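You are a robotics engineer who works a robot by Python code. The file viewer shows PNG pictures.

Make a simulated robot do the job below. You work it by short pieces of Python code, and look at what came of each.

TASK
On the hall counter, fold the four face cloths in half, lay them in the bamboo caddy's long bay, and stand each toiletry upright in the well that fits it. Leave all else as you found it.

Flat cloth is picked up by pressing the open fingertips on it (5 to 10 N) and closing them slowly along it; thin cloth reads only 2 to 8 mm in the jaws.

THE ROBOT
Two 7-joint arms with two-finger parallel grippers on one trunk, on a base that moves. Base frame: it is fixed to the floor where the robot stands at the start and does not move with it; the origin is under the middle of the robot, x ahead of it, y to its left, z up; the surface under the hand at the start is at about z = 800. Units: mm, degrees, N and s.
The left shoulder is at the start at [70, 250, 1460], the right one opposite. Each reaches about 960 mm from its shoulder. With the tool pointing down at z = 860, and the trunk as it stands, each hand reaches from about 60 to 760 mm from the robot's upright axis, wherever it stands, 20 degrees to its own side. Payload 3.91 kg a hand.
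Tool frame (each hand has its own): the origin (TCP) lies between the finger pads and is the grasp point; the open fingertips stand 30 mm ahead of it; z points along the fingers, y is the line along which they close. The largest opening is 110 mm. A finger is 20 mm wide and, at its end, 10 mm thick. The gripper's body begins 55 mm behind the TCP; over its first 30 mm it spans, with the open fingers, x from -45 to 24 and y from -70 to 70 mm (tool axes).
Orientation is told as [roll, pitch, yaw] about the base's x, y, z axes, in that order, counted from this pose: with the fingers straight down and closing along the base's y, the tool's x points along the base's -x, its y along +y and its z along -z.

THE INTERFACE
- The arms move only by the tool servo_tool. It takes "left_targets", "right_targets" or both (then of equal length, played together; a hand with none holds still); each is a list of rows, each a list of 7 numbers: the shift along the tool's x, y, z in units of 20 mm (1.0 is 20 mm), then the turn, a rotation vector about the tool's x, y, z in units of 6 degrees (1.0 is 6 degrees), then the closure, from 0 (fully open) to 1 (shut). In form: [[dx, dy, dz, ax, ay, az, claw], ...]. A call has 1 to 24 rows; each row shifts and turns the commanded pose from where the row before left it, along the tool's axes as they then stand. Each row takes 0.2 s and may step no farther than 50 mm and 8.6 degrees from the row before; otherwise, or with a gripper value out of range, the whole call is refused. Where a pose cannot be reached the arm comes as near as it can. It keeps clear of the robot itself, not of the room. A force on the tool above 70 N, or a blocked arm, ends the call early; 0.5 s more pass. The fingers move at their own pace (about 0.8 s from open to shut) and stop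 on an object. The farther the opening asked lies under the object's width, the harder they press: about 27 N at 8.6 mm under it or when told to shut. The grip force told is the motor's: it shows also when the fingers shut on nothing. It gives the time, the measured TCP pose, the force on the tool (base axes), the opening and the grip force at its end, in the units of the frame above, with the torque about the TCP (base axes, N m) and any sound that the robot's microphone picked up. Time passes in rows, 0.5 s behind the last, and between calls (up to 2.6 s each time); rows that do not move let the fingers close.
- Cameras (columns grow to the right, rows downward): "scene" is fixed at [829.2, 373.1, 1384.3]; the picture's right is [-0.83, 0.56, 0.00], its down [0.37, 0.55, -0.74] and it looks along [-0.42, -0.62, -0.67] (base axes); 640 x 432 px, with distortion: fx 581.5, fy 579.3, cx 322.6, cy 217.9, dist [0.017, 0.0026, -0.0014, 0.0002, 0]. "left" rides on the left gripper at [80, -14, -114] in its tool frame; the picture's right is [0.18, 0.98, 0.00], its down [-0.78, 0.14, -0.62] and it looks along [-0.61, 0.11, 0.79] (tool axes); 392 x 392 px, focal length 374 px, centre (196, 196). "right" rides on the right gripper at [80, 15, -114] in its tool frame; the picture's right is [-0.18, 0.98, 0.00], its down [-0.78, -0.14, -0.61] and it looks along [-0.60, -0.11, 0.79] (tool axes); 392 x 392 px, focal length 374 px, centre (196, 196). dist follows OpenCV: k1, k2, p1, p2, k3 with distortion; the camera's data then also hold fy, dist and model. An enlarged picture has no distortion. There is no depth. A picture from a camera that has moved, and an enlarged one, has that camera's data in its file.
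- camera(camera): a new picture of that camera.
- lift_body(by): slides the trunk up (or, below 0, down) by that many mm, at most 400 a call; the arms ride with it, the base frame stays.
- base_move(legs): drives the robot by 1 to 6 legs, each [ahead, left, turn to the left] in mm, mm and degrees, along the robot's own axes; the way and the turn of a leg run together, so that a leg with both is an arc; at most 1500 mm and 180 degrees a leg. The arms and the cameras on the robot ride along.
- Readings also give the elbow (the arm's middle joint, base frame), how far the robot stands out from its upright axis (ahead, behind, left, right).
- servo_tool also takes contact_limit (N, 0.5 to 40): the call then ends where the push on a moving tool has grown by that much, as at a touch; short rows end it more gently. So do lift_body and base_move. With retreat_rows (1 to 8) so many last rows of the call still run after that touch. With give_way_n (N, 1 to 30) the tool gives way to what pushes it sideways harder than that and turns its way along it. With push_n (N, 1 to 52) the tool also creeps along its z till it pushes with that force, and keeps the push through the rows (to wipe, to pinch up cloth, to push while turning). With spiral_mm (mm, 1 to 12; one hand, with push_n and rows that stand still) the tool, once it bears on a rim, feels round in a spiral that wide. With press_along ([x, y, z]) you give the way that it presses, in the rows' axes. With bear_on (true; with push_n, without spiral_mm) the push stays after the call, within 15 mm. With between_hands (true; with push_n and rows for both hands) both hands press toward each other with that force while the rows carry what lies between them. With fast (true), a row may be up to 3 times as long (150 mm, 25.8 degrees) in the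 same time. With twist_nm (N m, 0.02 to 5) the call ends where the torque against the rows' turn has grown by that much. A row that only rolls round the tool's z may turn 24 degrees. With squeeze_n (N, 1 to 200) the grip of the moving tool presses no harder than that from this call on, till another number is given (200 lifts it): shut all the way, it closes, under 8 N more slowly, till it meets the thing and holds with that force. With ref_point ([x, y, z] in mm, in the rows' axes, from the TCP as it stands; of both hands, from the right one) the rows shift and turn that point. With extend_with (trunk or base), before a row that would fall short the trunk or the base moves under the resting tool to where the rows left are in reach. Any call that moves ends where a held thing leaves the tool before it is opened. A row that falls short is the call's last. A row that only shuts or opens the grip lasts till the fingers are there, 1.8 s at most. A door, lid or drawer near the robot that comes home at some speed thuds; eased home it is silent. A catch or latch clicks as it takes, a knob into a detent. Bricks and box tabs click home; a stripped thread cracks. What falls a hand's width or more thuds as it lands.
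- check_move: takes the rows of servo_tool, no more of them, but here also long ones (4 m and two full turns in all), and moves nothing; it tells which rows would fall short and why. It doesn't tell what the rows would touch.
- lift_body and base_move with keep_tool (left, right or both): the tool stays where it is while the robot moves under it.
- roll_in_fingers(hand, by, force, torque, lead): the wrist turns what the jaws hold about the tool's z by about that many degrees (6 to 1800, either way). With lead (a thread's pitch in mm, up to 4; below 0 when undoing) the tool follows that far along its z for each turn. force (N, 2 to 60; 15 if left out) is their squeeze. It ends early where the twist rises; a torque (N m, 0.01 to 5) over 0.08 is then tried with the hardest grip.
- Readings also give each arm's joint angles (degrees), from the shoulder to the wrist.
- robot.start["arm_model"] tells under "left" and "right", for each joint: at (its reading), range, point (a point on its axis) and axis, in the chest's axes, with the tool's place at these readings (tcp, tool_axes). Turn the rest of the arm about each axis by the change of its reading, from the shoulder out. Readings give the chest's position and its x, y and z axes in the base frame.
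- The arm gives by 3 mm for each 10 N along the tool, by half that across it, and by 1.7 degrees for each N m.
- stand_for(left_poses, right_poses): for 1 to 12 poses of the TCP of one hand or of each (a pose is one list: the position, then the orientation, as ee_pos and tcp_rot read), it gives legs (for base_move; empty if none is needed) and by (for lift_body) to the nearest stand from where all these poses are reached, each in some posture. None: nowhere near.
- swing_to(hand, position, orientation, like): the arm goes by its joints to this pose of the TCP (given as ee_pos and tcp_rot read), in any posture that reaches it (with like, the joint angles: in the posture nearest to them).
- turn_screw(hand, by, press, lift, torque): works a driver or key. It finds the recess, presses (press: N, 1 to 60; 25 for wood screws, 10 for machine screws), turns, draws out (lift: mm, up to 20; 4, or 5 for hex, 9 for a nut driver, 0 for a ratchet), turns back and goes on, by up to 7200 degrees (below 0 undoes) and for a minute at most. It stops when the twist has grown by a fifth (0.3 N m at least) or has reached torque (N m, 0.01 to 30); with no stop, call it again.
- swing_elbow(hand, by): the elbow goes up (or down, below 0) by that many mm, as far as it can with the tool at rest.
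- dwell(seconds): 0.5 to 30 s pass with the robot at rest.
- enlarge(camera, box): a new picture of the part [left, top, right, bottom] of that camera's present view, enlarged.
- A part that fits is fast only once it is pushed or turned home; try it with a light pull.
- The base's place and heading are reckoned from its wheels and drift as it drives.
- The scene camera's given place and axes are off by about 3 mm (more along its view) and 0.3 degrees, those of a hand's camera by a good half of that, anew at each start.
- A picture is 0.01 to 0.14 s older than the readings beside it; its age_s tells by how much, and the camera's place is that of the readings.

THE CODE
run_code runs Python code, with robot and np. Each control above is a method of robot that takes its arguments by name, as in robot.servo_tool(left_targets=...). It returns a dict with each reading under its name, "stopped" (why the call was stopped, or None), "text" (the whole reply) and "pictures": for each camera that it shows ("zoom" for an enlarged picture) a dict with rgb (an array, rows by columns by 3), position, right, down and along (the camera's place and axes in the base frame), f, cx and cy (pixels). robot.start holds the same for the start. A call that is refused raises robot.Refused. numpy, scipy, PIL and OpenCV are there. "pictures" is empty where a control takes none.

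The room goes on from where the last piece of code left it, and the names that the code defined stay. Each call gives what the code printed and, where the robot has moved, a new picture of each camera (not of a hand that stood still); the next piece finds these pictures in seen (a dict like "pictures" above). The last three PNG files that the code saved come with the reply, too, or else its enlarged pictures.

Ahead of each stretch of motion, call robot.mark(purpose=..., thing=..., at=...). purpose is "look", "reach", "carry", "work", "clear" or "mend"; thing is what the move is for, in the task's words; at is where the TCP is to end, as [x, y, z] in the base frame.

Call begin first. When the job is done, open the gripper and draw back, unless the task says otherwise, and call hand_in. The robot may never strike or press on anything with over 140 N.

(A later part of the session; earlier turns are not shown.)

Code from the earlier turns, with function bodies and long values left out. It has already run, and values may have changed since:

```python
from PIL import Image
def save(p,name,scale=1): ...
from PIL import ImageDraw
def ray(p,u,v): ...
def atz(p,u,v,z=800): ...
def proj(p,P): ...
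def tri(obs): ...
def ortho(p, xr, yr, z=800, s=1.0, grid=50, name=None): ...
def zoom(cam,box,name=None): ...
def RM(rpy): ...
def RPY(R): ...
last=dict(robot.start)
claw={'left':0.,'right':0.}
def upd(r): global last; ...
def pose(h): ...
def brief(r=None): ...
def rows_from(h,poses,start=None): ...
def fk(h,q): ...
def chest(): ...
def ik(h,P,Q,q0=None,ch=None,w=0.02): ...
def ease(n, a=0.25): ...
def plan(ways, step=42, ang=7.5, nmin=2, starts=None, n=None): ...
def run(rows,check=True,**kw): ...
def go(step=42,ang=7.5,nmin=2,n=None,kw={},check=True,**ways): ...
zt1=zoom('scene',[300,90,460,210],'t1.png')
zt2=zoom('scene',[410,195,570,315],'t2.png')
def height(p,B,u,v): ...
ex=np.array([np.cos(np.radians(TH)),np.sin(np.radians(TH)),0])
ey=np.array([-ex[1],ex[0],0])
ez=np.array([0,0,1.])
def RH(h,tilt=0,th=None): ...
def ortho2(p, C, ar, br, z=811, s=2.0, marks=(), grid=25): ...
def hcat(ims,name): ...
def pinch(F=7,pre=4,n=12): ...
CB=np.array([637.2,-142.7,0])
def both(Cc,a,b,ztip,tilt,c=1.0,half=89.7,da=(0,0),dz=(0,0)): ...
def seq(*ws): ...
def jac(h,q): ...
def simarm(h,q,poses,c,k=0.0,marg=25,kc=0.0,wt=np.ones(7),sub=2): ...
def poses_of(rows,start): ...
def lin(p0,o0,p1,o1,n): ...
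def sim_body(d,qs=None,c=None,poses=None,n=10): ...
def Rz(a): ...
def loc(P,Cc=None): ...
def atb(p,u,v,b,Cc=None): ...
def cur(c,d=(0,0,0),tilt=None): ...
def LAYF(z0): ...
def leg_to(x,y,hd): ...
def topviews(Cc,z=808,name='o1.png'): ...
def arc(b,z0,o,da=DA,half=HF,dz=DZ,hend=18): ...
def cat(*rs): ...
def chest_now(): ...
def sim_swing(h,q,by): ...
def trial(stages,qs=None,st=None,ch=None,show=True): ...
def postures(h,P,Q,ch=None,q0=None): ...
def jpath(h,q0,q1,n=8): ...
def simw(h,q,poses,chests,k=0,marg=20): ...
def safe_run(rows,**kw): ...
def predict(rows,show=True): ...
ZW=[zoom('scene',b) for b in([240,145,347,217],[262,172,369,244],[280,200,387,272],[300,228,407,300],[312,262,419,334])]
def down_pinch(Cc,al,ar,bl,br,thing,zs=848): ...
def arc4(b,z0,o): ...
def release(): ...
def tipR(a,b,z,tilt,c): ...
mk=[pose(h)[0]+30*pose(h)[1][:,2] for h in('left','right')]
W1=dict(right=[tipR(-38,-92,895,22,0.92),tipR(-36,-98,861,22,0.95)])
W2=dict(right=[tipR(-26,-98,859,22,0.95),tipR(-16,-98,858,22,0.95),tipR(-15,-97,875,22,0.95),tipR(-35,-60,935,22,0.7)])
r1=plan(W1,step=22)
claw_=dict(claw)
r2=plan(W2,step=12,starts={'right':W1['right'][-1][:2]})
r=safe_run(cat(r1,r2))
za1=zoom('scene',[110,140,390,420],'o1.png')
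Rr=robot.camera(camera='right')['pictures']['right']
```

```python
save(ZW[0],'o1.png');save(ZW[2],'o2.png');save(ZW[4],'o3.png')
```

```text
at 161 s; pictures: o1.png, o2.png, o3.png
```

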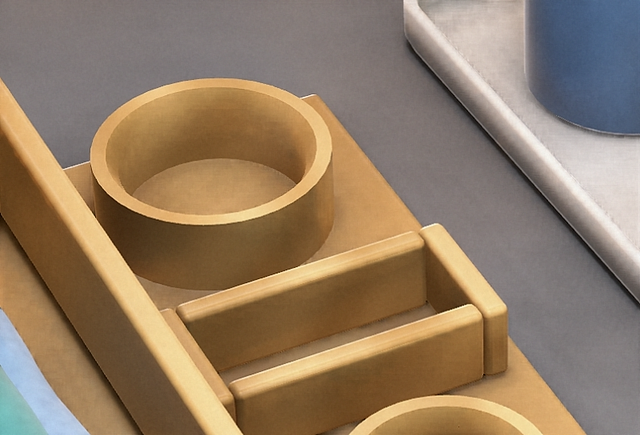

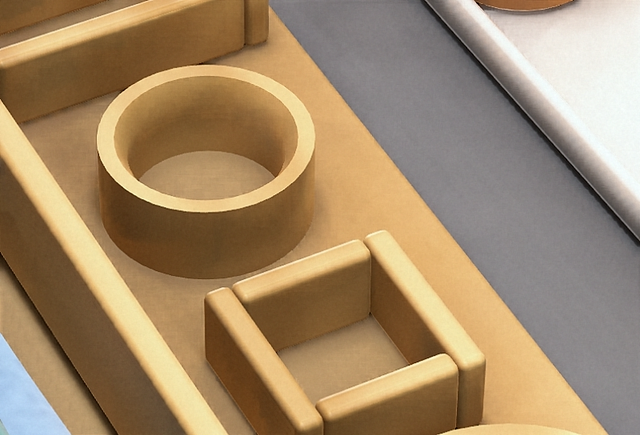

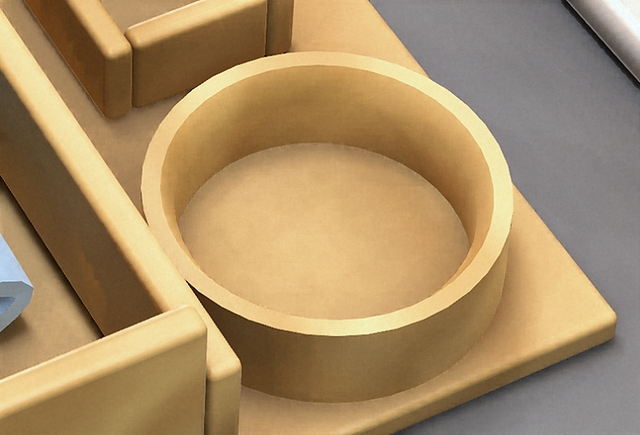

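```python
def circ(p,pts,z):
    P=np.array([atz(p,u,v,z)[:2] for u,v in pts]); A=np.c_[2*P,np.ones(len(P))]
    s=np.linalg.lstsq(A,(P**2).sum(1),rcond=None)[0]; c=s[:2]; r=np.sqrt(s[2]+c@c)
    return c,r,np.abs(np.linalg.norm(P-c,axis=1)-r).max()
def zfor(p,pts,c,zs=np.arange(790,960,0.25)):
    return min(zs,key=lambda z:np.linalg.norm(circ(p,pts,z)[0]-c))
ZF=812.
# large well
floor=[(318,143),(230,162),(400,163),(183,205),(455,205)]
inner=[(322,66),(161,200),(494,205),(335,321),(210,103),(440,100),(215,285),(450,282)]
c,r_,e=circ(ZW[4],floor,ZF); print('large floor',c,r_,e)
for zz in(834,836,838): print(zz,circ(ZW[4],inner,zz),circ(ZW[4],[(322,51),(141,200),(513,205),(337,336)],zz))
print('plate corner',atz(ZW[4],616,322,ZF),height(ZW[4],atz(ZW[4],240,432,ZF),240,368))
b=atz(ZW[2],110,118,ZF)
print('well height',height(ZW[4],atz(ZW[4],117,118,ZF),117,56),height(ZW[0],atz(ZW[0],506,368,ZF),506,309),height(ZW[2],atz(ZW[2],370,316,ZF),369,250))
ZR=836.
print('small',circ(ZW[2],[(205,77),(113,140),(300,135),(207,200),(140,96),(272,93),(140,182),(275,180)],ZR))
print('medium',circ(ZW[0],[(212,87),(105,155),(317,148),(205,215),(135,108),(288,104),(133,197),(285,194)],ZR))
sq=[atz(ZW[2],*uv,ZR) for uv in((369,251),(243,304),(322,406),(452,354))]; print('square',[q[:2] for q in sq],np.mean(sq,0),[np.linalg.norm(sq[i]-sq[i-1]).round(1) for i in range(4)])
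rc=[atz(ZW[0],*uv,ZR) for uv in((424,244),(183,320),(232,383),(476,304))]; print('rect',[q[:2] for q in rc],np.mean(rc,0),[np.linalg.norm(rc[i]-rc[i-1]).round(1) for i in range(4)])
# toiletries
ZT=809.
print('cup base',circ(zt1,[(134,248),(160,271),(195,277),(228,271),(255,250)],ZT))
top=[(198,43),(131,78),(267,76),(198,116),(150,54),(248,52),(150,105),(248,104)]
for zz in(900,905,910): print(' cup top',zz,circ(zt1,top,zz))
print('balm base',circ(zt1,[(221,372),(240,396),(272,404),(305,396),(326,372)],ZT))
for zz in(855,860): print(' balm top',zz,circ(zt1,[(277,247),(223,280),(332,278),(277,314)],zz))
print('shampoo base',circ(zt1,[(460,305),(475,329),(500,338),(522,334),(536,315)],806))
for zz in(920,925,930): print(' shampoo top',zz,circ(zt1,[(526,102),(497,117),(555,117),(524,134)],zz))
pb=[atz(zt2,*uv,ZT) for uv in((160,243),(205,290),(267,265))]; print('pink',pb,(pb[0]+pb[2])/2,np.linalg.norm(pb[0]-pb[1]),np.linalg.norm(pb[2]-pb[1]),height(zt2,pb[1],237,150))
for zz in(900,905,910): print(' pink top',zz,circ(zt2,[(250,58),(222,76),(279,77),(250,97)],zz))
sb=[atz(zt2,*uv,806) for uv in((245,381),(283,420),(417,352))]; print('soap',sb,(sb[0]+sb[2])/2,np.linalg.norm(sb[0]-sb[1]),np.linalg.norm(sb[2]-sb[1]),height(zt2,sb[1],309,323))
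```

```text
large floor [518.4  12.3] 32.90471919981772 0.1787638771088993
834 (array([517.9,  11.7]), np.float64(34.473959441875834), np.float64(0.9038379404703889)) (array([518. ,  11.2]), np.float64(38.555262153560015), np.float64(0.023699134943882427))
836 (array([519.,  13.]), np.float64(34.34866793018289), np.float64(0.9005530488022941)) (array([519.1,  12.5]), np.float64(38.4151376318324), np.float64(0.023613003252819453))
838 (array([520.1,  14.3]), np.float64(34.223376418495704), np.float64(0.897268157143877)) (array([520.2,  13.9]), np.float64(38.27501311010303), np.float64(0.023526871554665263))
plate corner [477.9  59.6 812. ] [559.6  37.9 832.6]
well height [531.5 -45.1 831.9] [ 453.  -176.   831.3] [489.4 -81.6 833.2]
small (array([ 500.5, -131.4]), np.float64(21.65938040275764), np.float64(0.3287724760616939))
medium (array([ 483.1, -268.3]), np.float64(27.590568203309157), np.float64(0.22002952519904895))
square [array([491.3, -79. ]), array([524.3, -81. ]), array([527.5, -45.7]), array([495. , -42.5])] [509.5 -62.1 836. ] [np.float64(36.7), np.float64(33.1), np.float64(35.4), np.float64(32.6)]
rect [array([ 458.9, -204.2]), array([ 524.2, -212.5]), array([ 526.4, -185.4]), array([ 461.2, -177.2])] [ 492.7 -194.8  836. ] [np.float64(27.1), np.float64(65.9), np.float64(27.1), np.float64(65.7)]
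cup base (array([ 349.7, -266.2]), np.float64(28.926499994761173), np.float64(0.39297252200762856))
 cup top 900 (array([ 354. , -260.4]), np.float64(29.81709733480046), np.float64(1.2648763256901034))
 cup top 905 (array([ 358.9, -253.8]), np.float64(29.509260277862708), np.float64(1.2518175157907017))
 cup top 910 (array([ 363.8, -247.3]), np.float64(29.20142322092663), np.float64(1.2387587058892784))
balm base (array([ 377.6, -169.8]), np.float64(22.627129469731205), np.float64(0.8188374850485971))
 balm top 855 (array([ 375.9, -172.2]), np.float64(23.063861010799158), np.float64(0.21960077702843606))
 balm top 860 (array([ 380.2, -167.1]), np.float64(22.845989661745843), np.float64(0.21752633170370217))
shampoo base (array([ 267.5, -147.5]), np.float64(17.066003647120798), np.float64(0.8326667980472386))
 shampoo top 920 (array([ 281.8, -135.3]), np.float64(11.94003322324106), np.float64(0.16686626406224825))
 shampoo top 925 (array([ 287.7, -129.8]), np.float64(11.811452206407665), np.float64(0.16506929804553927))
 shampoo top 930 (array([ 293.6, -124.3]), np.float64(11.68287118956813), np.float64(0.16327233204029667))
pink [array([380.9,  10.9, 809. ]), array([383.7,  38. , 809. ]), array([355.6,  41.8, 809. ])] [368.3  26.3 809. ] 27.220732212677053 28.344832973385863 [383.7  38.  880.5]
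 pink top 900 (array([371. ,  27.2]), np.float64(10.09047500642515), np.float64(0.2533349864395298))
 pink top 905 (array([375.8,  30.8]), np.float64(9.986299133957566), np.float64(0.250719510628576))
 pink top 910 (array([380.5,  34.4]), np.float64(9.882123261505225), np.float64(0.24810403483075483))
soap [array([400.4,  76.2, 806. ]), array([402.1,  96.4, 806. ]), array([339.4, 101.2, 806. ])] [369.9  88.7 806. ] 20.276675177367235 62.886585163449865 [402.3  96.  856.6]
at 161 s; pictures: none, as the robot has not moved
```

```python
ITEM=dict(cup=(349.7,-266.2,882),pink=(368.3,26.3,878),soap=(369.9,88.7,863),shampoo=(268,-147.5,880),balm=(377.6,-169.8,867))
WELL=dict(cup=(518.2,11.9),pink=(508.4,-63.4),soap=(491.5,-196.5),shampoo=(499.3,-133),balm=(482,-270))
RV=RM((0,0,-7))
def tour():
    st=[]
    for k,(x,y,z) in ITEM.items():
        wx,wy=WELL[k]
        st.append((k,'rows',dict(right=[((x,y,975),RV,0),((x,y,z),RV,0),((x,y,z+70),RV,0),((wx,wy,z+70),RV,0),((wx,wy,z),RV,0),((wx,wy,970),RV,0)])))
    return st
for bx,by,hd in ((-110,140,-13),(-110,100,-10),(-60,100,-10),(-110,60,-7)):
    ch=(np.array([bx,by,1460.]),hd); P0=np.array([350,-266,975.])
    ps=postures('right',P0,RV,ch=ch,q0=[10,10,0,95,0,-100,0])
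    for tb in(-150,-200):
        q0,E,m=min(ps,key=lambda t:abs(t[1]@ey-tb)+(1e3 if t[1][2]>1200 else 0))
        print('--',bx,by,hd,q0.round(0),E.round(0))
        trial(tour(),qs={'right':q0},st={'right':(P0,RV)},ch=ch)
```

```text
-- -110 140 -13 [  14.    1.    5.   93.    0. -107.  -11.] [   7. -156. 1077.]
cup:  r b -154..-8 zmin 1074 j4min 37 marg j2:2 |
pink:  r b -54..4 zmin 1089 j4min 45 marg j2:2 |
soap:  r b -123..33 zmin 1099 j4min 46 marg j2:-1 |
shampoo:  r b -117..-84 zmin 1061 j4min 49 marg j6:6 |
balm:  r b -161..-85 zmin 1077 j4min 46 marg j6:9 |
-- -110 140 -13 [  14.    8.   -2.   93.    9. -106.   -3.] [  -4. -199. 1080.]
cup:  r b -198..-33 zmin 1077 j4min 37 marg j2:6 |
pink:  r b -74..-33 zmin 1081 j4min 45 marg j2:6 |
soap:  r b -149..-5 zmin 1091 j4min 46 marg j2:5 |
shampoo:  r b -149..-112 zmin 1060 j4min 49 marg j6:6 |
balm:  r b -188..-117 zmin 1076 j4min 46 marg j6:9 |
-- -110 100 -10 [  11.   -3.    7.   97.   -4. -108.  -11.] [   9. -156. 1072.]
cup:  r b -155..-17 zmin 1069 j4min 39 marg j2:-1 |
pink:  r b -64..-1 zmin 1096 j4min 48 marg j2:-2 |
soap:  r b -132..26 zmin 1103 j4min 52 marg j2:-6 |
shampoo:  r b -122..-90 zmin 1066 j4min 54 marg j6:7 |
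balm:  r b -169..-91 zmin 1075 j4min 53 marg j6:9 |
-- -110 100 -10 [  10.    4.    1.   97.    4. -108.   -3.] [  -3. -201. 1072.]
cup:  r b -200..-42 zmin 1069 j4min 39 marg j2:3 |
pink:  r b -86..-40 zmin 1085 j4min 48 marg j2:3 |
soap:  r b -156..-11 zmin 1094 j4min 52 marg j2:0 |
shampoo:  r b -155..-121 zmin 1060 j4min 54 marg j6:6 |
balm:  r b -196..-123 zmin 1072 j4min 53 marg j6:8 |
-- -60 100 -10 [   4.   -2.    8.  105.   -3. -109.  -12.] [  13. -152. 1063.]
cup:  r b -149..-6 zmin 1062 j4min 56 marg j2:-1 |
pink:  r b -55..3 zmin 1088 j4min 62 marg j2:-1 |
soap:  r b -124..28 zmin 1087 j4min 66 marg j2:-4 |
shampoo:  r b -116..-83 zmin 1065 j4min 67 marg j6:6 |
balm:  r b -161..-84 zmin 1066 j4min 66 marg j6:7 |
-- -60 100 -10 [   3.    5.    2.  105.    5. -109.   -4.] [  -0. -199. 1064.]
cup:  r b -197..-36 zmin 1062 j4min 56 marg j2:4 |
pink:  r b -83..-36 zmin 1076 j4min 62 marg j2:4 |
soap:  r b -155..-11 zmin 1079 j4min 66 marg j2:2 |
shampoo:  r b -154..-119 zmin 1060 j4min 67 marg j6:6 |
balm:  r b -195..-121 zmin 1063 j4min 66 marg j6:6 |
-- -110 60 -7 [   8.   -8.   10.  101.   -9. -108.  -11.] [   9. -157. 1071.]
cup:  r b -158..-27 zmin 1068 j4min 39 marg j2:-3 |
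pink:  r b -75..-8 zmin 1106 j4min 50 marg j2:-6 |
soap:  r b -140..17 zmin 1107 j4min 57 marg j2:-10 |
shampoo:  r b -126..-94 zmin 1074 j4min 57 marg j2:7 |
balm:  r b -176..-96 zmin 1077 j4min 59 marg j2:7 |
-- -110 60 -7 [   8.   -1.    3.  101.   -1. -108.   -3.] [  -2. -202. 1067.]
cup:  r b -201..-51 zmin 1065 j4min 39 marg j2:1 |
pink:  r b -96..-46 zmin 1092 j4min 50 marg j2:0 |
soap:  r b -165..-18 zmin 1097 j4min 57 marg j2:-4 |
shampoo:  r b -160..-127 zmin 1064 j4min 57 marg j6:6 |
balm:  r b -203..-129 zmin 1070 j4min 59 marg j6:8 |
at 161 s; pictures: none, as the robot has not moved
```

```python
def RP(p,yaw=-7): return Rz(yaw)@RM((0,-p,0))
print(RP(15)[:,2])
for bx,by,hd,zt,pt in ((23,136,-13.3,1460,22),(23,136,-13.3,1500,15),(-60,170,-10,1460,16),(-60,170,-10,1500,12),(-100,175,-10,1460,15),(-100,175,-5,1460,15)):
    RV=RP(pt)
    ch=(np.array([bx,by,zt*1.]),hd); P0=np.array([350,-266,975.])
    ps=postures('right',P0,RV,ch=ch,q0=[10,10,0,95,0,-100,0])
    for tb in(-210,):
        q0,E,m=min(ps,key=lambda t:abs(t[1]@ey-tb)+(1e3 if t[1][2]>zt-260 else 0))
        print('--',bx,by,hd,zt,pt,q0.round(0),E.round(0))
        trial(tour(),qs={'right':q0},st={'right':(P0,RV)},ch=ch)
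```

```text
[ 0.3 -0.  -1. ]
-- 23 136 -13.3 1460 22 [-16.  14.   3. 120.  16. -82.  -1.] [ -80. -200. 1083.]
cup:  r b -208..-25 zmin 1061 j4min 85 marg j2:10 |
pink:  r b -80..-26 zmin 1063 j4min 89 marg j2:10 |
soap:  r b -170..-17 zmin 1060 j4min 89 marg j2:12 |
shampoo:  r b -172..-127 zmin 1060 j4min 91 marg j4:12 |
balm:  r b -212..-131 zmin 1061 j4min 88 marg j4:23 |
-- 23 136 -13.3 1500 15 [-14.  14.   1. 113.  14. -84.  -1.] [ -62. -201. 1119.]
cup:  r b -207..-31 zmin 1100 j4min 75 marg j2:10 |
pink:  r b -81..-32 zmin 1103 j4min 80 marg j2:11 |
soap:  r b -166..-19 zmin 1100 j4min 80 marg j2:12 |
shampoo:  r b -169..-125 zmin 1100 j4min 82 marg j4:19 |
balm:  r b -207..-130 zmin 1101 j4min 79 marg j2:25 |
-- -60 170 -10 1460 16 [ -3.  18.   3. 108.  18. -89.  -0.] [ -60. -207. 1079.]
cup:  r b -213..-37 zmin 1066 j4min 71 marg j2:15 |
pink:  r b -83..-38 zmin 1061 j4min 75 marg j2:15 |
soap:  r b -166..-23 zmin 1062 j4min 74 marg j2:15 |
shampoo:  r b -176..-124 zmin 1065 j4min 77 marg j4:20 |
balm:  r b -204..-133 zmin 1066 j4min 72 marg j6:24 |
-- -60 170 -10 1500 12 [ -2.  17.   2. 102.  17. -88.  -1.] [ -53. -204. 1118.]
cup:  r b -209..-35 zmin 1107 j4min 62 marg j2:15 |
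pink:  r b -79..-36 zmin 1102 j4min 65 marg j2:15 |
soap:  r b -160..-19 zmin 1103 j4min 64 marg j2:14 |
shampoo:  r b -169..-117 zmin 1104 j4min 68 marg j6:26 |
balm:  r b -197..-127 zmin 1105 j4min 62 marg j6:26 |
-- -100 175 -10 1460 15 [  3.  17.   1. 102.  18. -90.  -1.] [ -57. -206. 1080.]
cup:  r b -211..-36 zmin 1073 j4min 61 marg j2:15 |
pink:  r b -80..-37 zmin 1063 j4min 65 marg j2:15 |
soap:  r b -160..-20 zmin 1067 j4min 64 marg j2:14 |
shampoo:  r b -172..-118 zmin 1066 j4min 68 marg j6:23 |
balm:  r b -197..-128 zmin 1068 j4min 62 marg j6:23 |
-- -100 175 -5 1460 15 [ -2.  18.   7. 105.  19. -90.  -0.] [ -57. -208. 1081.]
cup:  r b -213..-37 zmin 1070 j4min 67 marg j2:17 |
pink:  r b -82..-38 zmin 1061 j4min 71 marg j2:18 |
soap:  r b -163..-23 zmin 1064 j4min 69 marg j2:15 |
shampoo:  r b -175..-121 zmin 1066 j4min 73 marg j4:23 |
balm:  r b -200..-131 zmin 1067 j4min 67 marg j6:23 |
at 161 s; pictures: none, as the robot has not moved
```

```python
RV=RP(15)
robot.mark(purpose='clear',thing='face cloths',at=[480,370,1000])
r=upd(robot.lift_body(by=40)); brief(r)
r=safe_run(plan(dict(left=[((480,370,1000),Rz(30)@RH('left',12),0.0)]),step=42)); brief(r)
PH=np.array([349.7+10,-266.2,968])
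ps=postures('right',PH,RV,q0=[-14,14,1,113,14,-84,-1])
qR=min(ps,key=lambda t:abs(t[1]@ey+215)+(1e3 if t[1][2]>1240 else 0))[0]; print(qR.round(0))
jpath('right',last['right_joint angles'],qR)
```

```text
t 161.6 stopped None base [15.4, 140.1, -13.3] chest [23.7, 136.0, 1500.9]
  left [590.4, -14.0, 1011.6] [24.0, 0.0, -96.7] F [-0.7, -0.6, -0.3] w 70.5 g 0.0 q [20.5, -4.6, -37.9, 82.4, -8.0, -84.1, -44.9] el [284.0, 286.2, 1134.0]
  right [584.1, -196.7, 1002.2] [-21.6, -0.1, 83.0] F [-0.3, 0.0, -0.4] w 32.1 g 0.0 q [22.9, 21.0, -34.3, 87.9, 20.5, -76.1, -64.9] el [154.8, -288.0, 1160.0]
  > stops so far: 2
left n 12 elbow end [ 116.  520. 1134.] b 324 530 min z 1108 q end [-13.  21.  -5. 118.  11. -93. -40.] margins [ 53.  19. 110.  26. 153.  21. 127.]
t 165.0 stopped None base [15.4, 140.1, -13.3] chest [22.3, 138.2, 1500.4]
  left [478.9, 369.9, 1000.6] [11.8, 0.1, -66.9] F [-0.2, 0.2, -0.1] w 109.5 g 0.1 q [-13.3, 21.8, -5.5, 118.2, 10.8, -93.7, -39.6] el [115.0, 522.9, 1133.8]
  right [584.4, -195.5, 1003.1] [-21.7, 0.0, 83.0] F [-0.4, 0.0, -0.7] w 32.1 g 0.0 q [23.1, 21.0, -34.3, 87.8, 20.6, -76.1, -64.9] el [156.2, -287.9, 1160.0]
  > left joints allow a turn about the tool's z of: [180.0, -90.0]
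  > stops so far: 2
[-12.  16.  -1. 111.  15. -83.   0.]
  tcp [ 584. -195. 1007.] b -124 elbow [ 157. -288. 1161.] b -267 wrist [ 513. -186. 1183.]
  tcp [ 558. -195.  999.] b -128 elbow [ 130. -277. 1147.] b -260 wrist [ 489. -192. 1176.]
  tcp [ 530. -200.  991.] b -136 elbow [ 101. -267. 1135.] b -253 wrist [ 464. -200. 1169.]
  tcp [ 501. -208.  984.] b -147 elbow [  71. -256. 1126.] b -245 wrist [ 437. -210. 1163.]
  tcp [ 469. -220.  978.] b -162 elbow [  40. -244. 1120.] b -238 wrist [ 408. -222. 1158.]
  tcp [ 435. -233.  973.] b -180 elbow [   9. -233. 1117.] b -231 wrist [ 377. -234. 1154.]
  tcp [ 399. -249.  970.] b -200 elbow [ -23. -222. 1117.] b -223 wrist [ 345. -247. 1152.]
  tcp [ 360. -266.  968.] b -222 elbow [ -55. -211. 1120.] b -216 wrist [ 311. -260. 1152.]
at 165 s; pictures: scene, right, left
```

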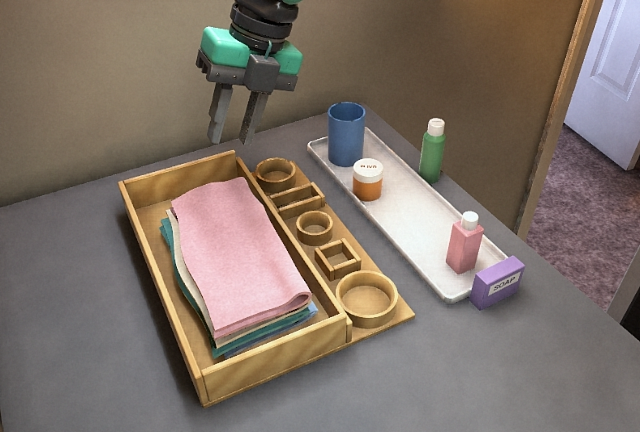

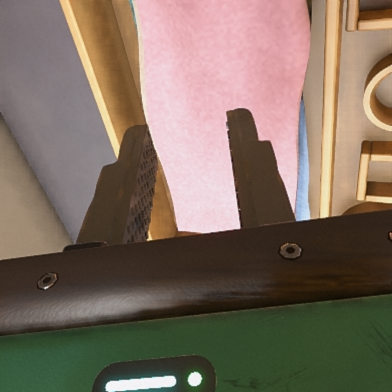

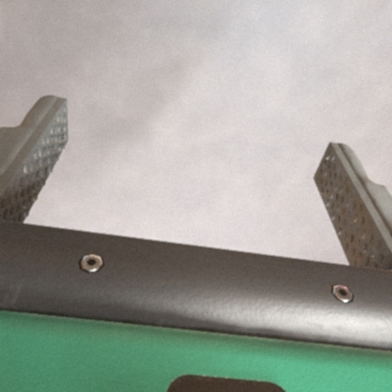

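```python
PH=np.array([340,-265,975.])
robot.mark(purpose='reach',thing='blue cup (toiletry)',at=PH.tolist())
r=upd(robot.swing_to(hand='right',position=PH.tolist(),orientation=RPY(RV).tolist(),like=qR.tolist())); brief(r)
zr=zoom('right',[70,0,330,260],'o1.png'); zs=zoom('scene',[290,20,450,180],'o2.png')
```

```text
t 167.7 stopped None base [15.4, 140.1, -13.3] chest [20.8, 138.1, 1501.2]
  left [478.8, 369.4, 1000.6] [11.8, 0.1, -66.9] F [-0.2, 0.1, -0.2] w 109.5 g 0.1 q [-13.2, 21.7, -5.6, 117.9, 10.8, -93.6, -39.6] el [116.0, 523.0, 1134.1]
  right [340.3, -264.8, 974.5] [0.1, -14.8, -6.9] F [-0.3, -0.1, -0.3] w 32.1 g 0.1 q [-15.0, 17.6, -1.2, 114.1, 16.4, -82.9, 1.6] el [-77.0, -218.9, 1128.0]
  > stops so far: 2
at 168 s; pictures: scene, right, o1.png, o2.png
```

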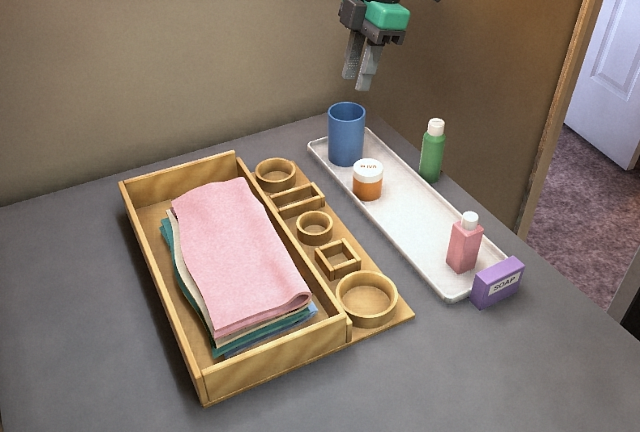

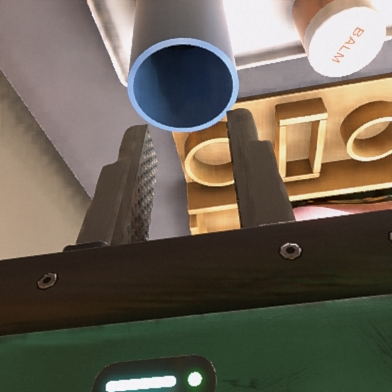

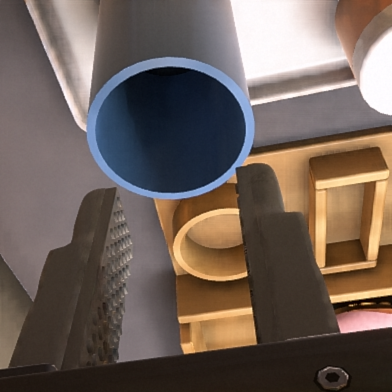

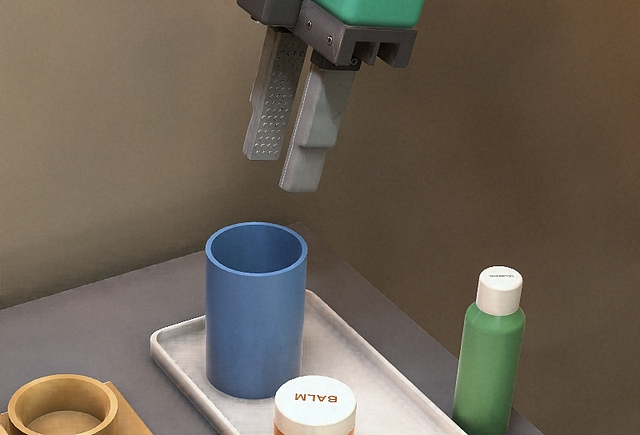

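```python
def edge_refine(p,pts,rad=4):
    return pts
Rr=seen['right']; Rcup=Rr
rim=[(168,57),(86,128),(255,130),(170,199),(112,78),(229,77),(110,180),(230,180)]
for zz in(890,893,896,899,902): print('cup',zz,circ(zr,rim,zz))
for zz in(854,857,860): print('balm',zz,circ(Rr,[(307,47),(345,77),(384,35),(347,7),(319,70),(374,61)],zz))
rcs=[atz(zr,*uv,834) for uv in((326,191),(378,185),(372,241),(324,246))];print('rect',np.mean(rcs,0),rcs)
P,Q=pose('right');w=last['right_width']
for sx in(10,-10):
    for sy in(-1,1):
        X=P+Q@np.array([sx,sy*w/2,30]); print(sx,sy,'hand',proj(zr,X),'scene',proj(zs,X))
print('cup top scene',circ(zs,[(256,222),(205,248),(307,248),(256,277)],896))
```

```text
cup 890 (array([ 361.8, -274.8]), np.float64(31.19200483685346), np.float64(0.4271567927753175))
cup 893 (array([ 359.6, -274.1]), np.float64(30.652350773929847), np.float64(0.41976653683710197))
cup 896 (array([ 357.5, -273.5]), np.float64(30.112696711006723), np.float64(0.41237628090207323))
cup 899 (array([ 355.3, -272.8]), np.float64(29.57304264808658), np.float64(0.404986024968121))
cup 902 (array([ 353.1, -272.2]), np.float64(29.03338858516206), np.float64(0.3975957690304206))
balm 854 (array([ 387.5, -176.6]), np.float64(23.564264830506485), np.float64(1.9882948106464369))
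balm 857 (array([ 385.3, -177.5]), np.float64(23.226667913163233), np.float64(1.9598092116412147))
balm 860 (array([ 383.2, -178.4]), np.float64(22.889070995823104), np.float64(1.9313236126371862))
rect [ 488.5 -206.6  834. ] [array([ 463.3, -217.6,  834. ]), array([ 468.4, -190. ,  834. ]), array([ 513.9, -195.1,  834. ]), array([ 508.4, -223.5,  834. ])]
10 -1 hand [128.3 189.1] scene [263.  158.9]
10 1 hand [242.1 170.2] scene [291.1 183.8]
-10 -1 hand [144.5 248. ] scene [233.4 158.4]
-10 1 hand [250.4 231.7] scene [261.1 183.6]
cup top scene (array([ 350.5, -265.6]), np.float64(29.89992347695504), np.float64(0.21579523886242313))
at 168 s; pictures: none, as the robot has not moved
```

```python
OFF=np.array([7.5,-4.6,0])
def cw(w): return float(np.clip(1-w/110,0,1))
def grip(F,n=1):
    r=upd(robot.servo_tool(right_targets=[[0,0,0,0,0,0,1.0]]*n,squeeze_n=F)); claw['right']=1.0; return r
G=np.array([356.3,-270.7,882.])
claw['right']=cw(84)
robot.mark(purpose='reach',thing='blue cup (toiletry)',at=G.tolist())
r=safe_run(plan(dict(right=[(G+[-6,0,50],RV,cw(84)),(G,RV,cw(84))]),step=15)); brief(r)
if not r['stopped']:
    r=grip(10); brief(r)
zr=zoom('right',[30,0,360,260],'o1.png'); zs=zoom('scene',[290,60,420,190],'o2.png')
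```

```text
right n 8 elbow end [ -55. -209. 1120.] b -226 -214 min z 1120 q end [-12.  15.  -4.  97.  15. -70.  -1.] margins [ 52.  38. 143.  31. 148.  33. 171.]
t 169.6 stopped None base [15.4, 140.1, -13.3] chest [21.1, 138.1, 1501.2]
  left [479.0, 369.5, 1000.6] [11.8, 0.1, -66.9] F [-0.1, 0.1, -0.1] w 109.5 g 0.1 q [-13.2, 21.7, -5.6, 117.9, 10.8, -93.6, -39.6] el [116.0, 523.0, 1134.1]
  right [356.8, -271.2, 882.4] [-0.2, -15.2, -6.8] F [-0.2, 0.0, -0.2] w 84.0 g 0.1 q [-12.2, 15.7, -3.7, 98.1, 14.6, -69.4, -0.9] el [-57.0, -209.9, 1121.0]
  > right joints allow a turn about the tool's z of: [80.0, -280.0]
  > stops so far: 2
t 172.1 stopped None base [15.4, 140.1, -13.3] chest [21.1, 138.1, 1501.2]
  left [478.9, 369.5, 1000.5] [11.8, 0.1, -66.9] F [-0.1, 0.0, -0.1] w 109.5 g 0.0 q [-13.2, 21.7, -5.6, 117.9, 10.8, -93.6, -39.6] el [116.0, 523.0, 1134.1]
  right [355.9, -271.0, 882.8] [-0.3, -15.0, -7.1] F [-0.4, -0.1, -0.3] w 59.4 g 8.6 q [-12.3, 15.6, -3.7, 98.3, 14.3, -69.7, -0.5] el [-57.0, -209.9, 1120.1]
  > right joints allow a turn about the tool's z of: [80.0, -280.0]
  > stops so far: 2
at 172 s; pictures: scene, right, o1.png, o2.png
```

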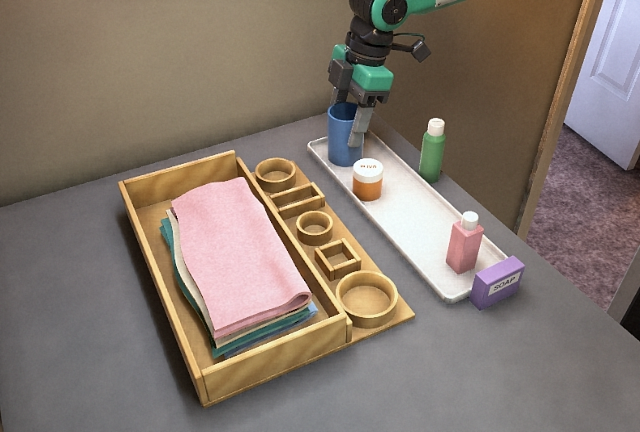

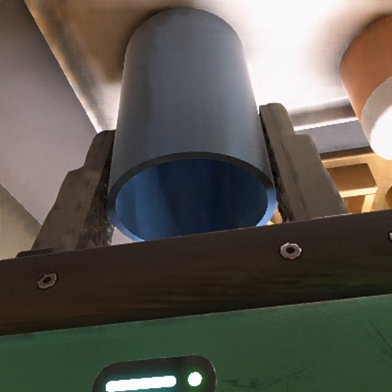

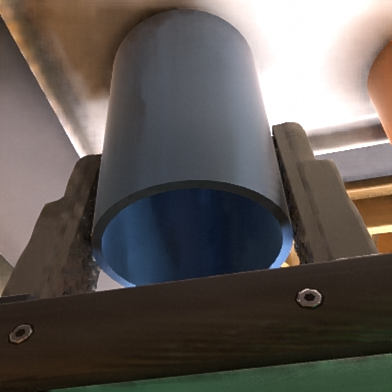

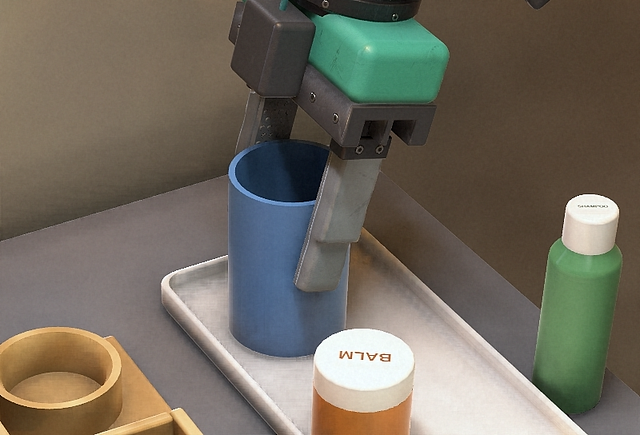

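```python
G=pose('right')[0].copy(); G0=G.copy()
T=np.array([524.1,7.0,G[2]+3])
robot.mark(purpose='carry',thing='blue cup (toiletry)',at=T.tolist())
r=safe_run(plan(dict(right=[(G+[0,0,35],RV,1),(G+[22,22,68],RV,1),(T+[-25,-35,62],RV,1),(T+[0,0,33],RV,1)]),step=28)); brief(r)
zs=zoom('scene',[295,200,445,335],'o2.png'); zr=zoom('right',[30,0,360,260],'o1.png')
```

```text
right n 18 elbow end [ 113.  -65. 1114.] b -221 -51 min z 1101 q end [  8.  -9. -24.  80. -10. -77.  19.] margins [ 54.  14. 123.  37. 149.  32. 153.]
t 176.2 stopped None base [15.4, 140.1, -13.3] chest [22.4, 139.3, 1501.3]
  left [479.2, 370.3, 1000.3] [11.8, 0.0, -66.9] F [-0.2, 0.1, 0.0] w 109.5 g 0.2 q [-13.3, 21.7, -5.6, 118.1, 10.7, -93.6, -39.6] el [114.9, 522.9, 1135.0]
  right [524.2, 8.1, 920.1] [0.3, -15.2, -7.2] F [-0.5, 0.0, -0.8] w 59.4 g 7.9 q [7.1, -9.2, -24.6, 81.5, -10.1, -77.1, 19.6] el [109.9, -66.1, 1113.1]
  > right joints allow a turn about the tool's z of: [0.0, -280.0]
  > stops so far: 2
at 176 s; pictures: scene, right, o2.png, o1.png
```

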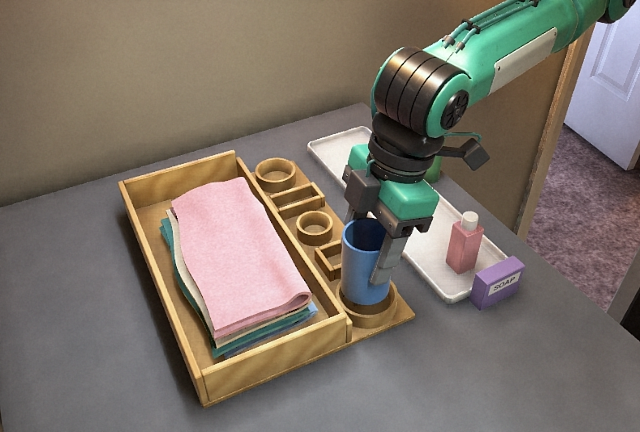

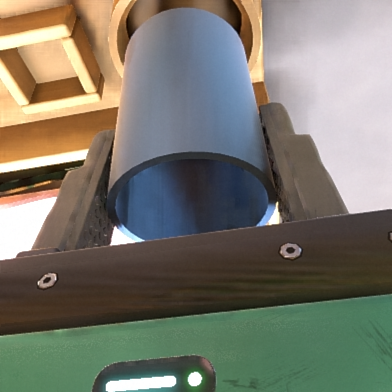

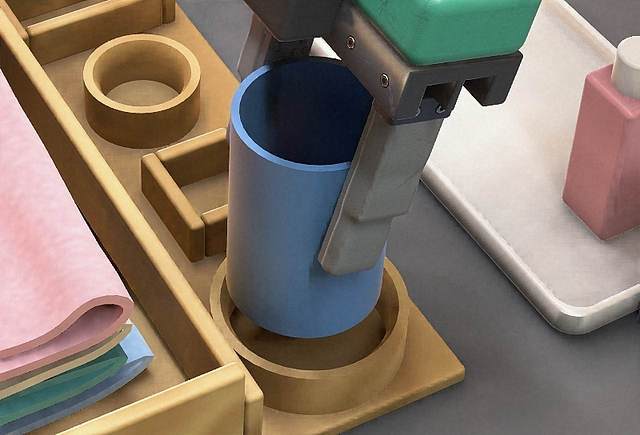

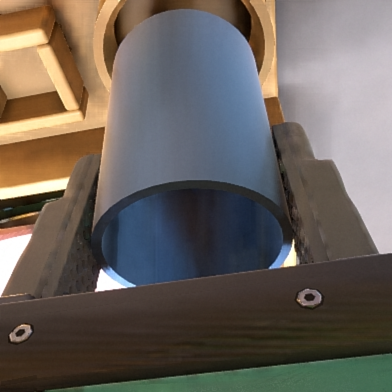

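```python
def draw(p,polys,name,scale=2):
    im=Image.fromarray(np.asarray(p['rgb']).astype('uint8')); im=im.resize((im.width*scale,im.height*scale),Image.LANCZOS); d=ImageDraw.Draw(im)
    for P,col in polys:
        uv=(proj(p,P)+0.5)*scale
        for q in uv: d.ellipse([q[0]-1,q[1]-1,q[0]+1,q[1]+1],fill=col)
    im.save(name)
def ring(c,r,z,n=60):
    t=np.linspace(0,2*np.pi,n); return np.c_[c[0]+r*np.cos(t),c[1]+r*np.sin(t),np.full(n,z)]
def box(c,la,lb,z,yaw=-7.3,n=14):
    R=Rz(yaw); t=np.linspace(-1,1,n); o=np.ones(n)
    U=np.r_[np.c_[t,o],np.c_[t,-o],np.c_[o,t],np.c_[-o,t]]*[la/2,lb/2]
    return np.c_[U,np.zeros(len(U))]@R.T+[c[0],c[1],z]
dz=pose('right')[0][2]-G0[2]; print('lifted',dz)
print('cup top',circ(zs,[(231,112),(240,135),(270,160),(310,170),(345,165),(245,78),(275,60)],896+dz))
print('cup bottom',circ(zs,[(227,285),(245,315),(275,332),(305,337),(340,331),(368,313)],809+dz))
W=WELL['cup']
draw(zs,[(ring(W,30,809+dz),'red'),(ring(W,30,896+dz),'red'),(ring(W,38.5,834),'lime')],'o2.png')
print('hand: cup bottom',circ(zr,[(180,9),(135,27),(220,19),(118,50),(247,44)],809+dz),'top',circ(zr,[(190,180),(92,240),(292,235),(130,195),(250,191)],896+dz))
Wt=np.array(W)+OFF[:2]+[0,-3]
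draw(zr,[(ring(Wt,30,809+dz),'red'),(ring(Wt,30,896+dz),'red'),(ring(Wt,38.5,834),'lime'),(ring(Wt,33.5,834),'lime'),(box(np.array(WELL['pink'])+OFF[:2]+[0,-3],34,34,834),'lime')],'o1.png')
```

```text
lifted 37.30000000000007
cup top (array([520.1,   8.1]), np.float64(28.960290593305835), np.float64(0.49671431775010433))
cup bottom (array([520.,   9.]), np.float64(29.358431382154112), np.float64(0.13241657790464956))
hand: cup bottom (array([525.2,   5.7]), np.float64(28.886989749331605), np.float64(0.26698973495729206)) top (array([523.7,   5.7]), np.float64(29.05313333709347), np.float64(0.4279039148371879))
at 176 s; pictures: o2.png, o1.png
```

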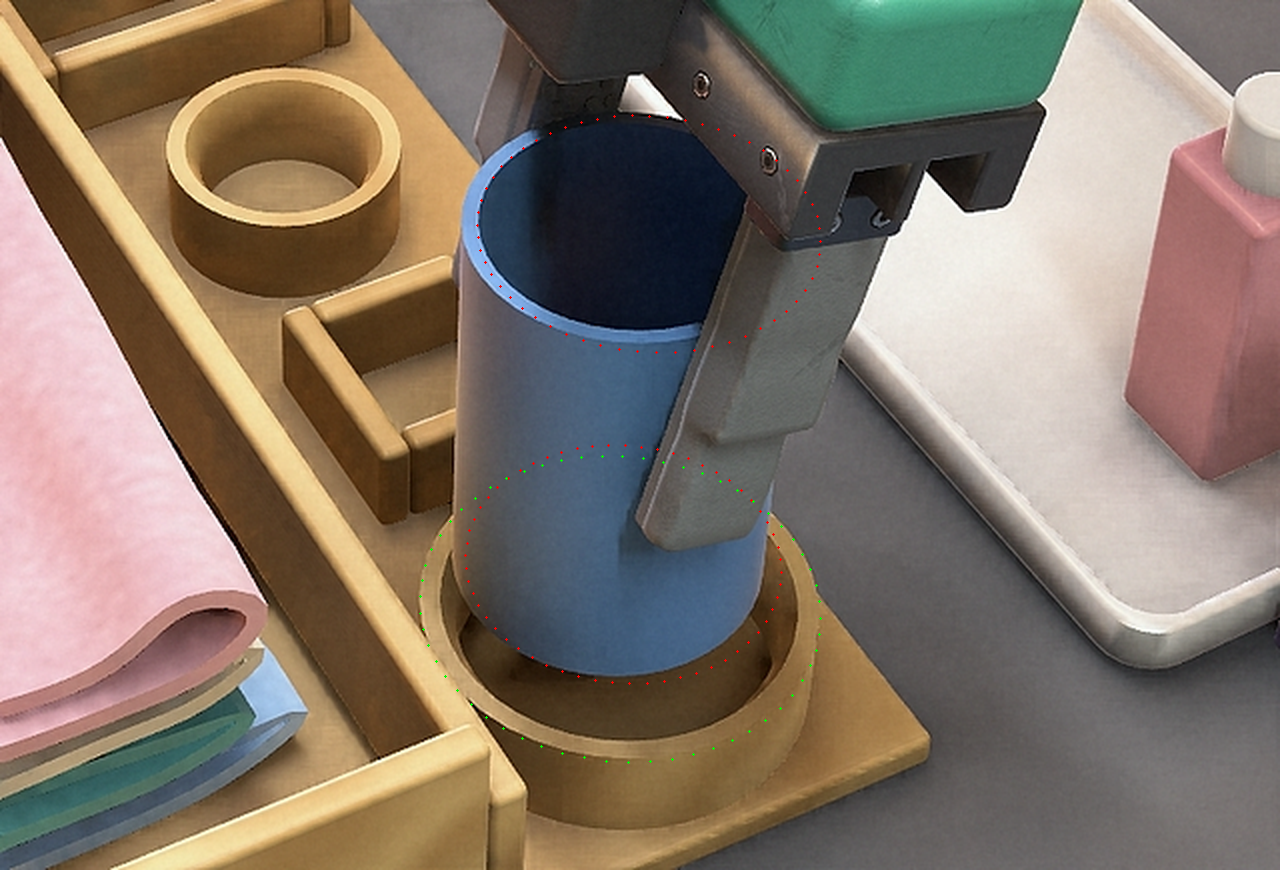

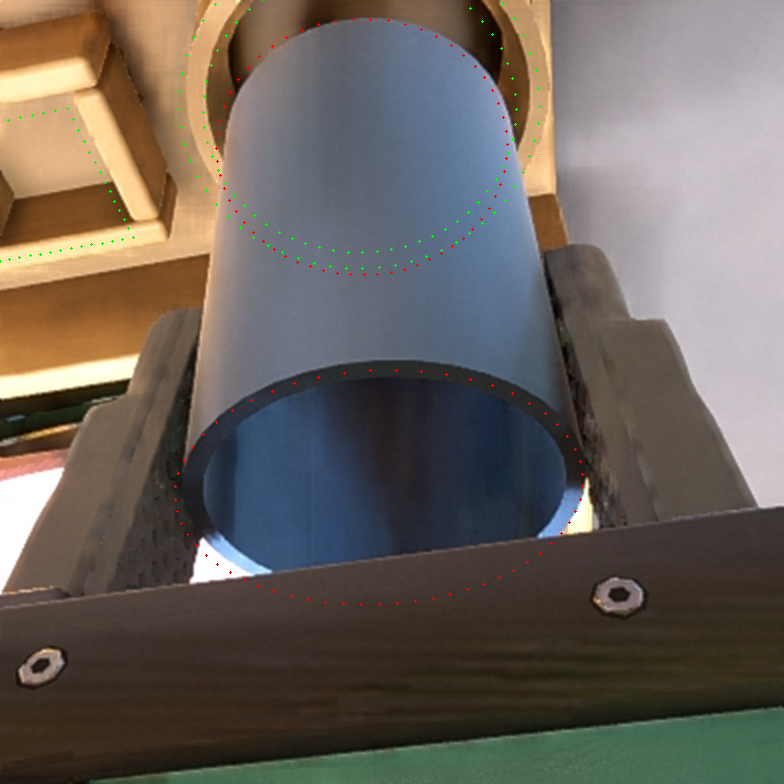

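```python
def lower_in(dxy,zfloor,pre=5,lim=4,over=3):
    P,Q=pose('right'); A=P+[dxy[0],dxy[1],-pre]; B=np.array([A[0],A[1],zfloor-over])
    n=int(np.ceil((A[2]-B[2])/5))
    ps=[(P+(A-P)*0.6,RV,1),(A,RV,1)]+[(A+(B-A)*t,RV,1) for t in np.arange(1,n+1)/n]
    r=run({'right':rows_from('right',ps)},contact_limit=lim); brief(r); print('z vs floor',pose('right')[0][2]-zfloor); return r
r=lower_in((-2,2),G0[2]+3)
zs=zoom('scene',[295,200,445,335],'o2.png')
```

```text
STOPPED stopped in row 9 (right hand): the force on the tool changed by as much as was asked; the commanded pose now lies on the row's line, as far along as the tool got
t 178.8 stopped stopped in row 9 (right hand): the force on the tool changed by as much as was asked; the commanded pose now lies on the row's line, as far along as the tool got base [15.4, 140.1, -13.3] chest [22.2, 139.5, 1500.4]
  left [479.3, 370.3, 1000.2] [11.8, 0.0, -66.9] F [0.0, 0.1, -0.1] w 109.5 g 0.2 q [-13.2, 21.8, -5.6, 118.1, 10.8, -93.7, -39.6] el [115.0, 523.1, 1134.1]
  right [522.9, 9.8, 887.1] [0.0, -14.8, -6.6] F [-0.4, 0.0, -0.5] w 59.4 g 8.4 q [8.5, -7.3, -27.4, 76.0, -8.1, -73.1, 22.4] el [116.0, -79.9, 1112.0]
  > right joints allow a turn about the tool's z of: [10.0, -280.0]
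  > stops so far: 2
  > stopped in row 9 (right hand): the force on the tool changed by as much as was asked; the commanded pose now lies on the row's line, as far along as the tool got
z vs floor 1.3000000000000682
at 179 s; pictures: scene, right, o2.png
```

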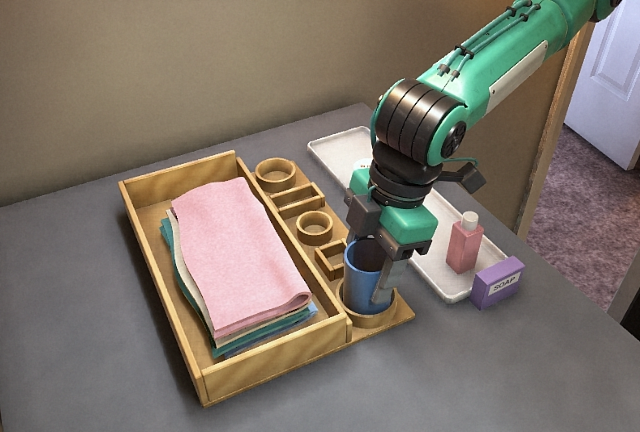

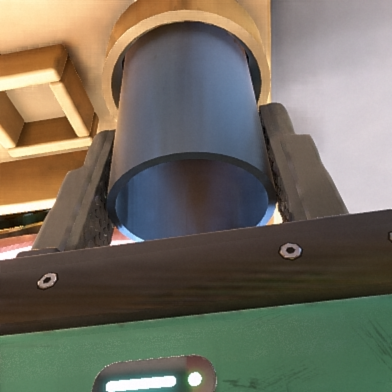

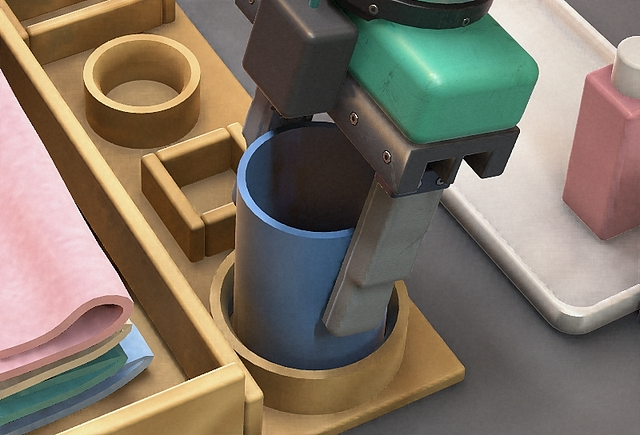

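```python
def let_go(w):
    r=upd(robot.servo_tool(right_targets=[[0,0,0,0,0,0,cw(w)]])); claw['right']=cw(w); return r
P=pose('right')[0]
robot.mark(purpose='clear',thing='blue cup (toiletry)',at=(P+[-12,0,65]).tolist())
r=let_go(76); print(last['right_width'])
PH=np.array([360,26,960.])
rows=plan(dict(right=[(P+[-6,0,45],RV,cw(76)),(P+[-35,3,75],RV,cw(74)),(PH,RV,cw(52))]),step=28)
robot.mark(purpose='reach',thing='pink bottle (toiletry)',at=PH.tolist())
r=safe_run(rows); brief(r)
zs=zoom('scene',[410,150,560,300],'o2.png'); zr=zoom('right',[70,0,330,260],'o1.png')
```

```text
76.2
right n 10 elbow end [ -38.  -85. 1108.] b -89 -65 min z 1102 q end [-13.  -1. -34. 109. -14. -85.  25.] margins [ 53.  16. 113.  35. 150.  29. 147.]
t 182.0 stopped None base [15.5, 140.1, -13.3] chest [21.1, 139.3, 1500.6]
  left [479.3, 370.2, 1000.3] [11.8, 0.0, -66.9] F [-0.1, 0.0, -0.3] w 109.5 g 0.1 q [-13.1, 21.7, -5.6, 118.0, 10.8, -93.7, -39.6] el [116.0, 523.1, 1134.1]
  right [360.4, 26.9, 959.1] [-0.2, -15.4, -7.0] F [-0.2, 0.0, -0.3] w 52.2 g 0.0 q [-13.5, -1.3, -33.6, 109.1, -15.2, -84.3, 24.8] el [-42.1, -83.0, 1108.0]
  > right joints allow a turn about the tool's z of: [20.0, -300.0]
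  > stops so far: 2
at 182 s; pictures: scene, right, o2.png, o1.png
```

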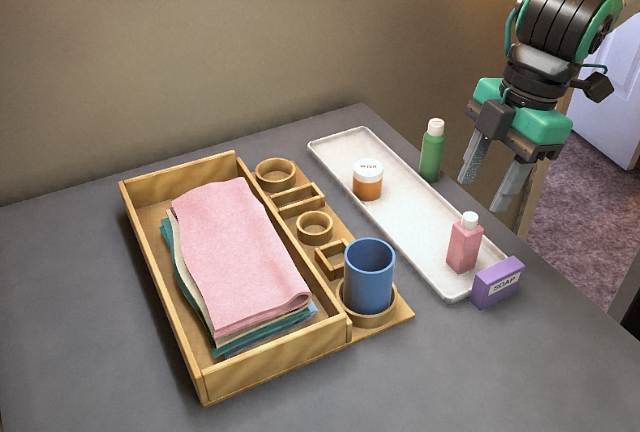

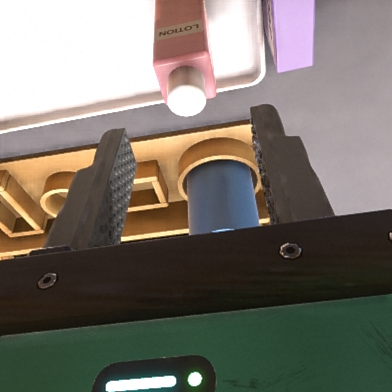

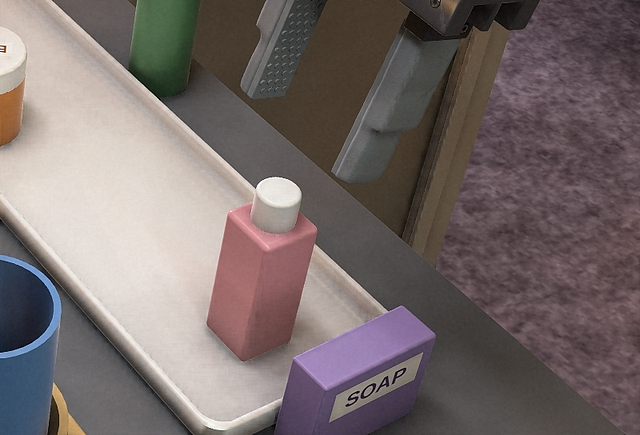

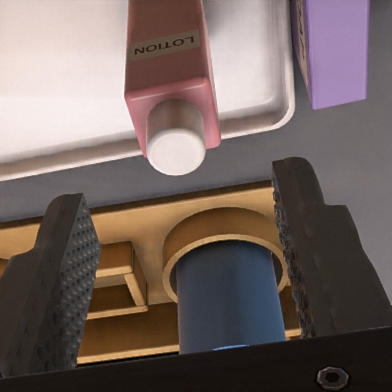

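```python
print('cap',circ(zr,[(176,127),(147,152),(205,151),(177,176)],898))
cs=[atz(zr,*uv,880.5) for uv in((124,96),(208,79),(220,146),(143,158))]; print(cs,np.mean(cs,0))
print('soap far top corners',atz(zr,313,110,857),atz(zr,367,98,857),atz(zr,305,0,857),atz(zr,372,0,857))
c=np.array([368.3+6.5,26.3-2.5-3])
draw(zr,[(box(c,28,28,880.5,-6.8),'red'),(ring(c,10,898),'lime'),(box(np.array([369.9+6.5,88.7-2.5-3]),63,21,857,-4.4),'red')],'o1.png')
P,Q=pose('right');w=last['right_width']+2
draw(zs,[(np.array([P+Q@np.array([sx,sy*w/2,30])-[6.5,-2.5,0] for sx in np.linspace(-10,10,6) for sy in(-1,1)]),'red'),(box((368.3,26.3),28,28,880.5,-6.8),'lime'),(box((369.9,88.7),63,21,857,-4.4),'lime')],'o2.png')
```

```text
cap (array([372.1,  20.9]), np.float64(9.796362366389914), np.float64(0.26454001112231573))
[array([357.8,   8. , 880.5]), array([360.7,  36.2, 880.5]), array([388.2,  33.1, 880.5]), array([384.2,   4.6, 880.5])] [372.7  20.5 880.5]
soap far top corners [401.9  69.4 857. ] [403.3  90.2 857. ] [357.9  72.2 857. ] [365.   93.8 857. ]
at 182 s; pictures: o1.png, o2.png
```

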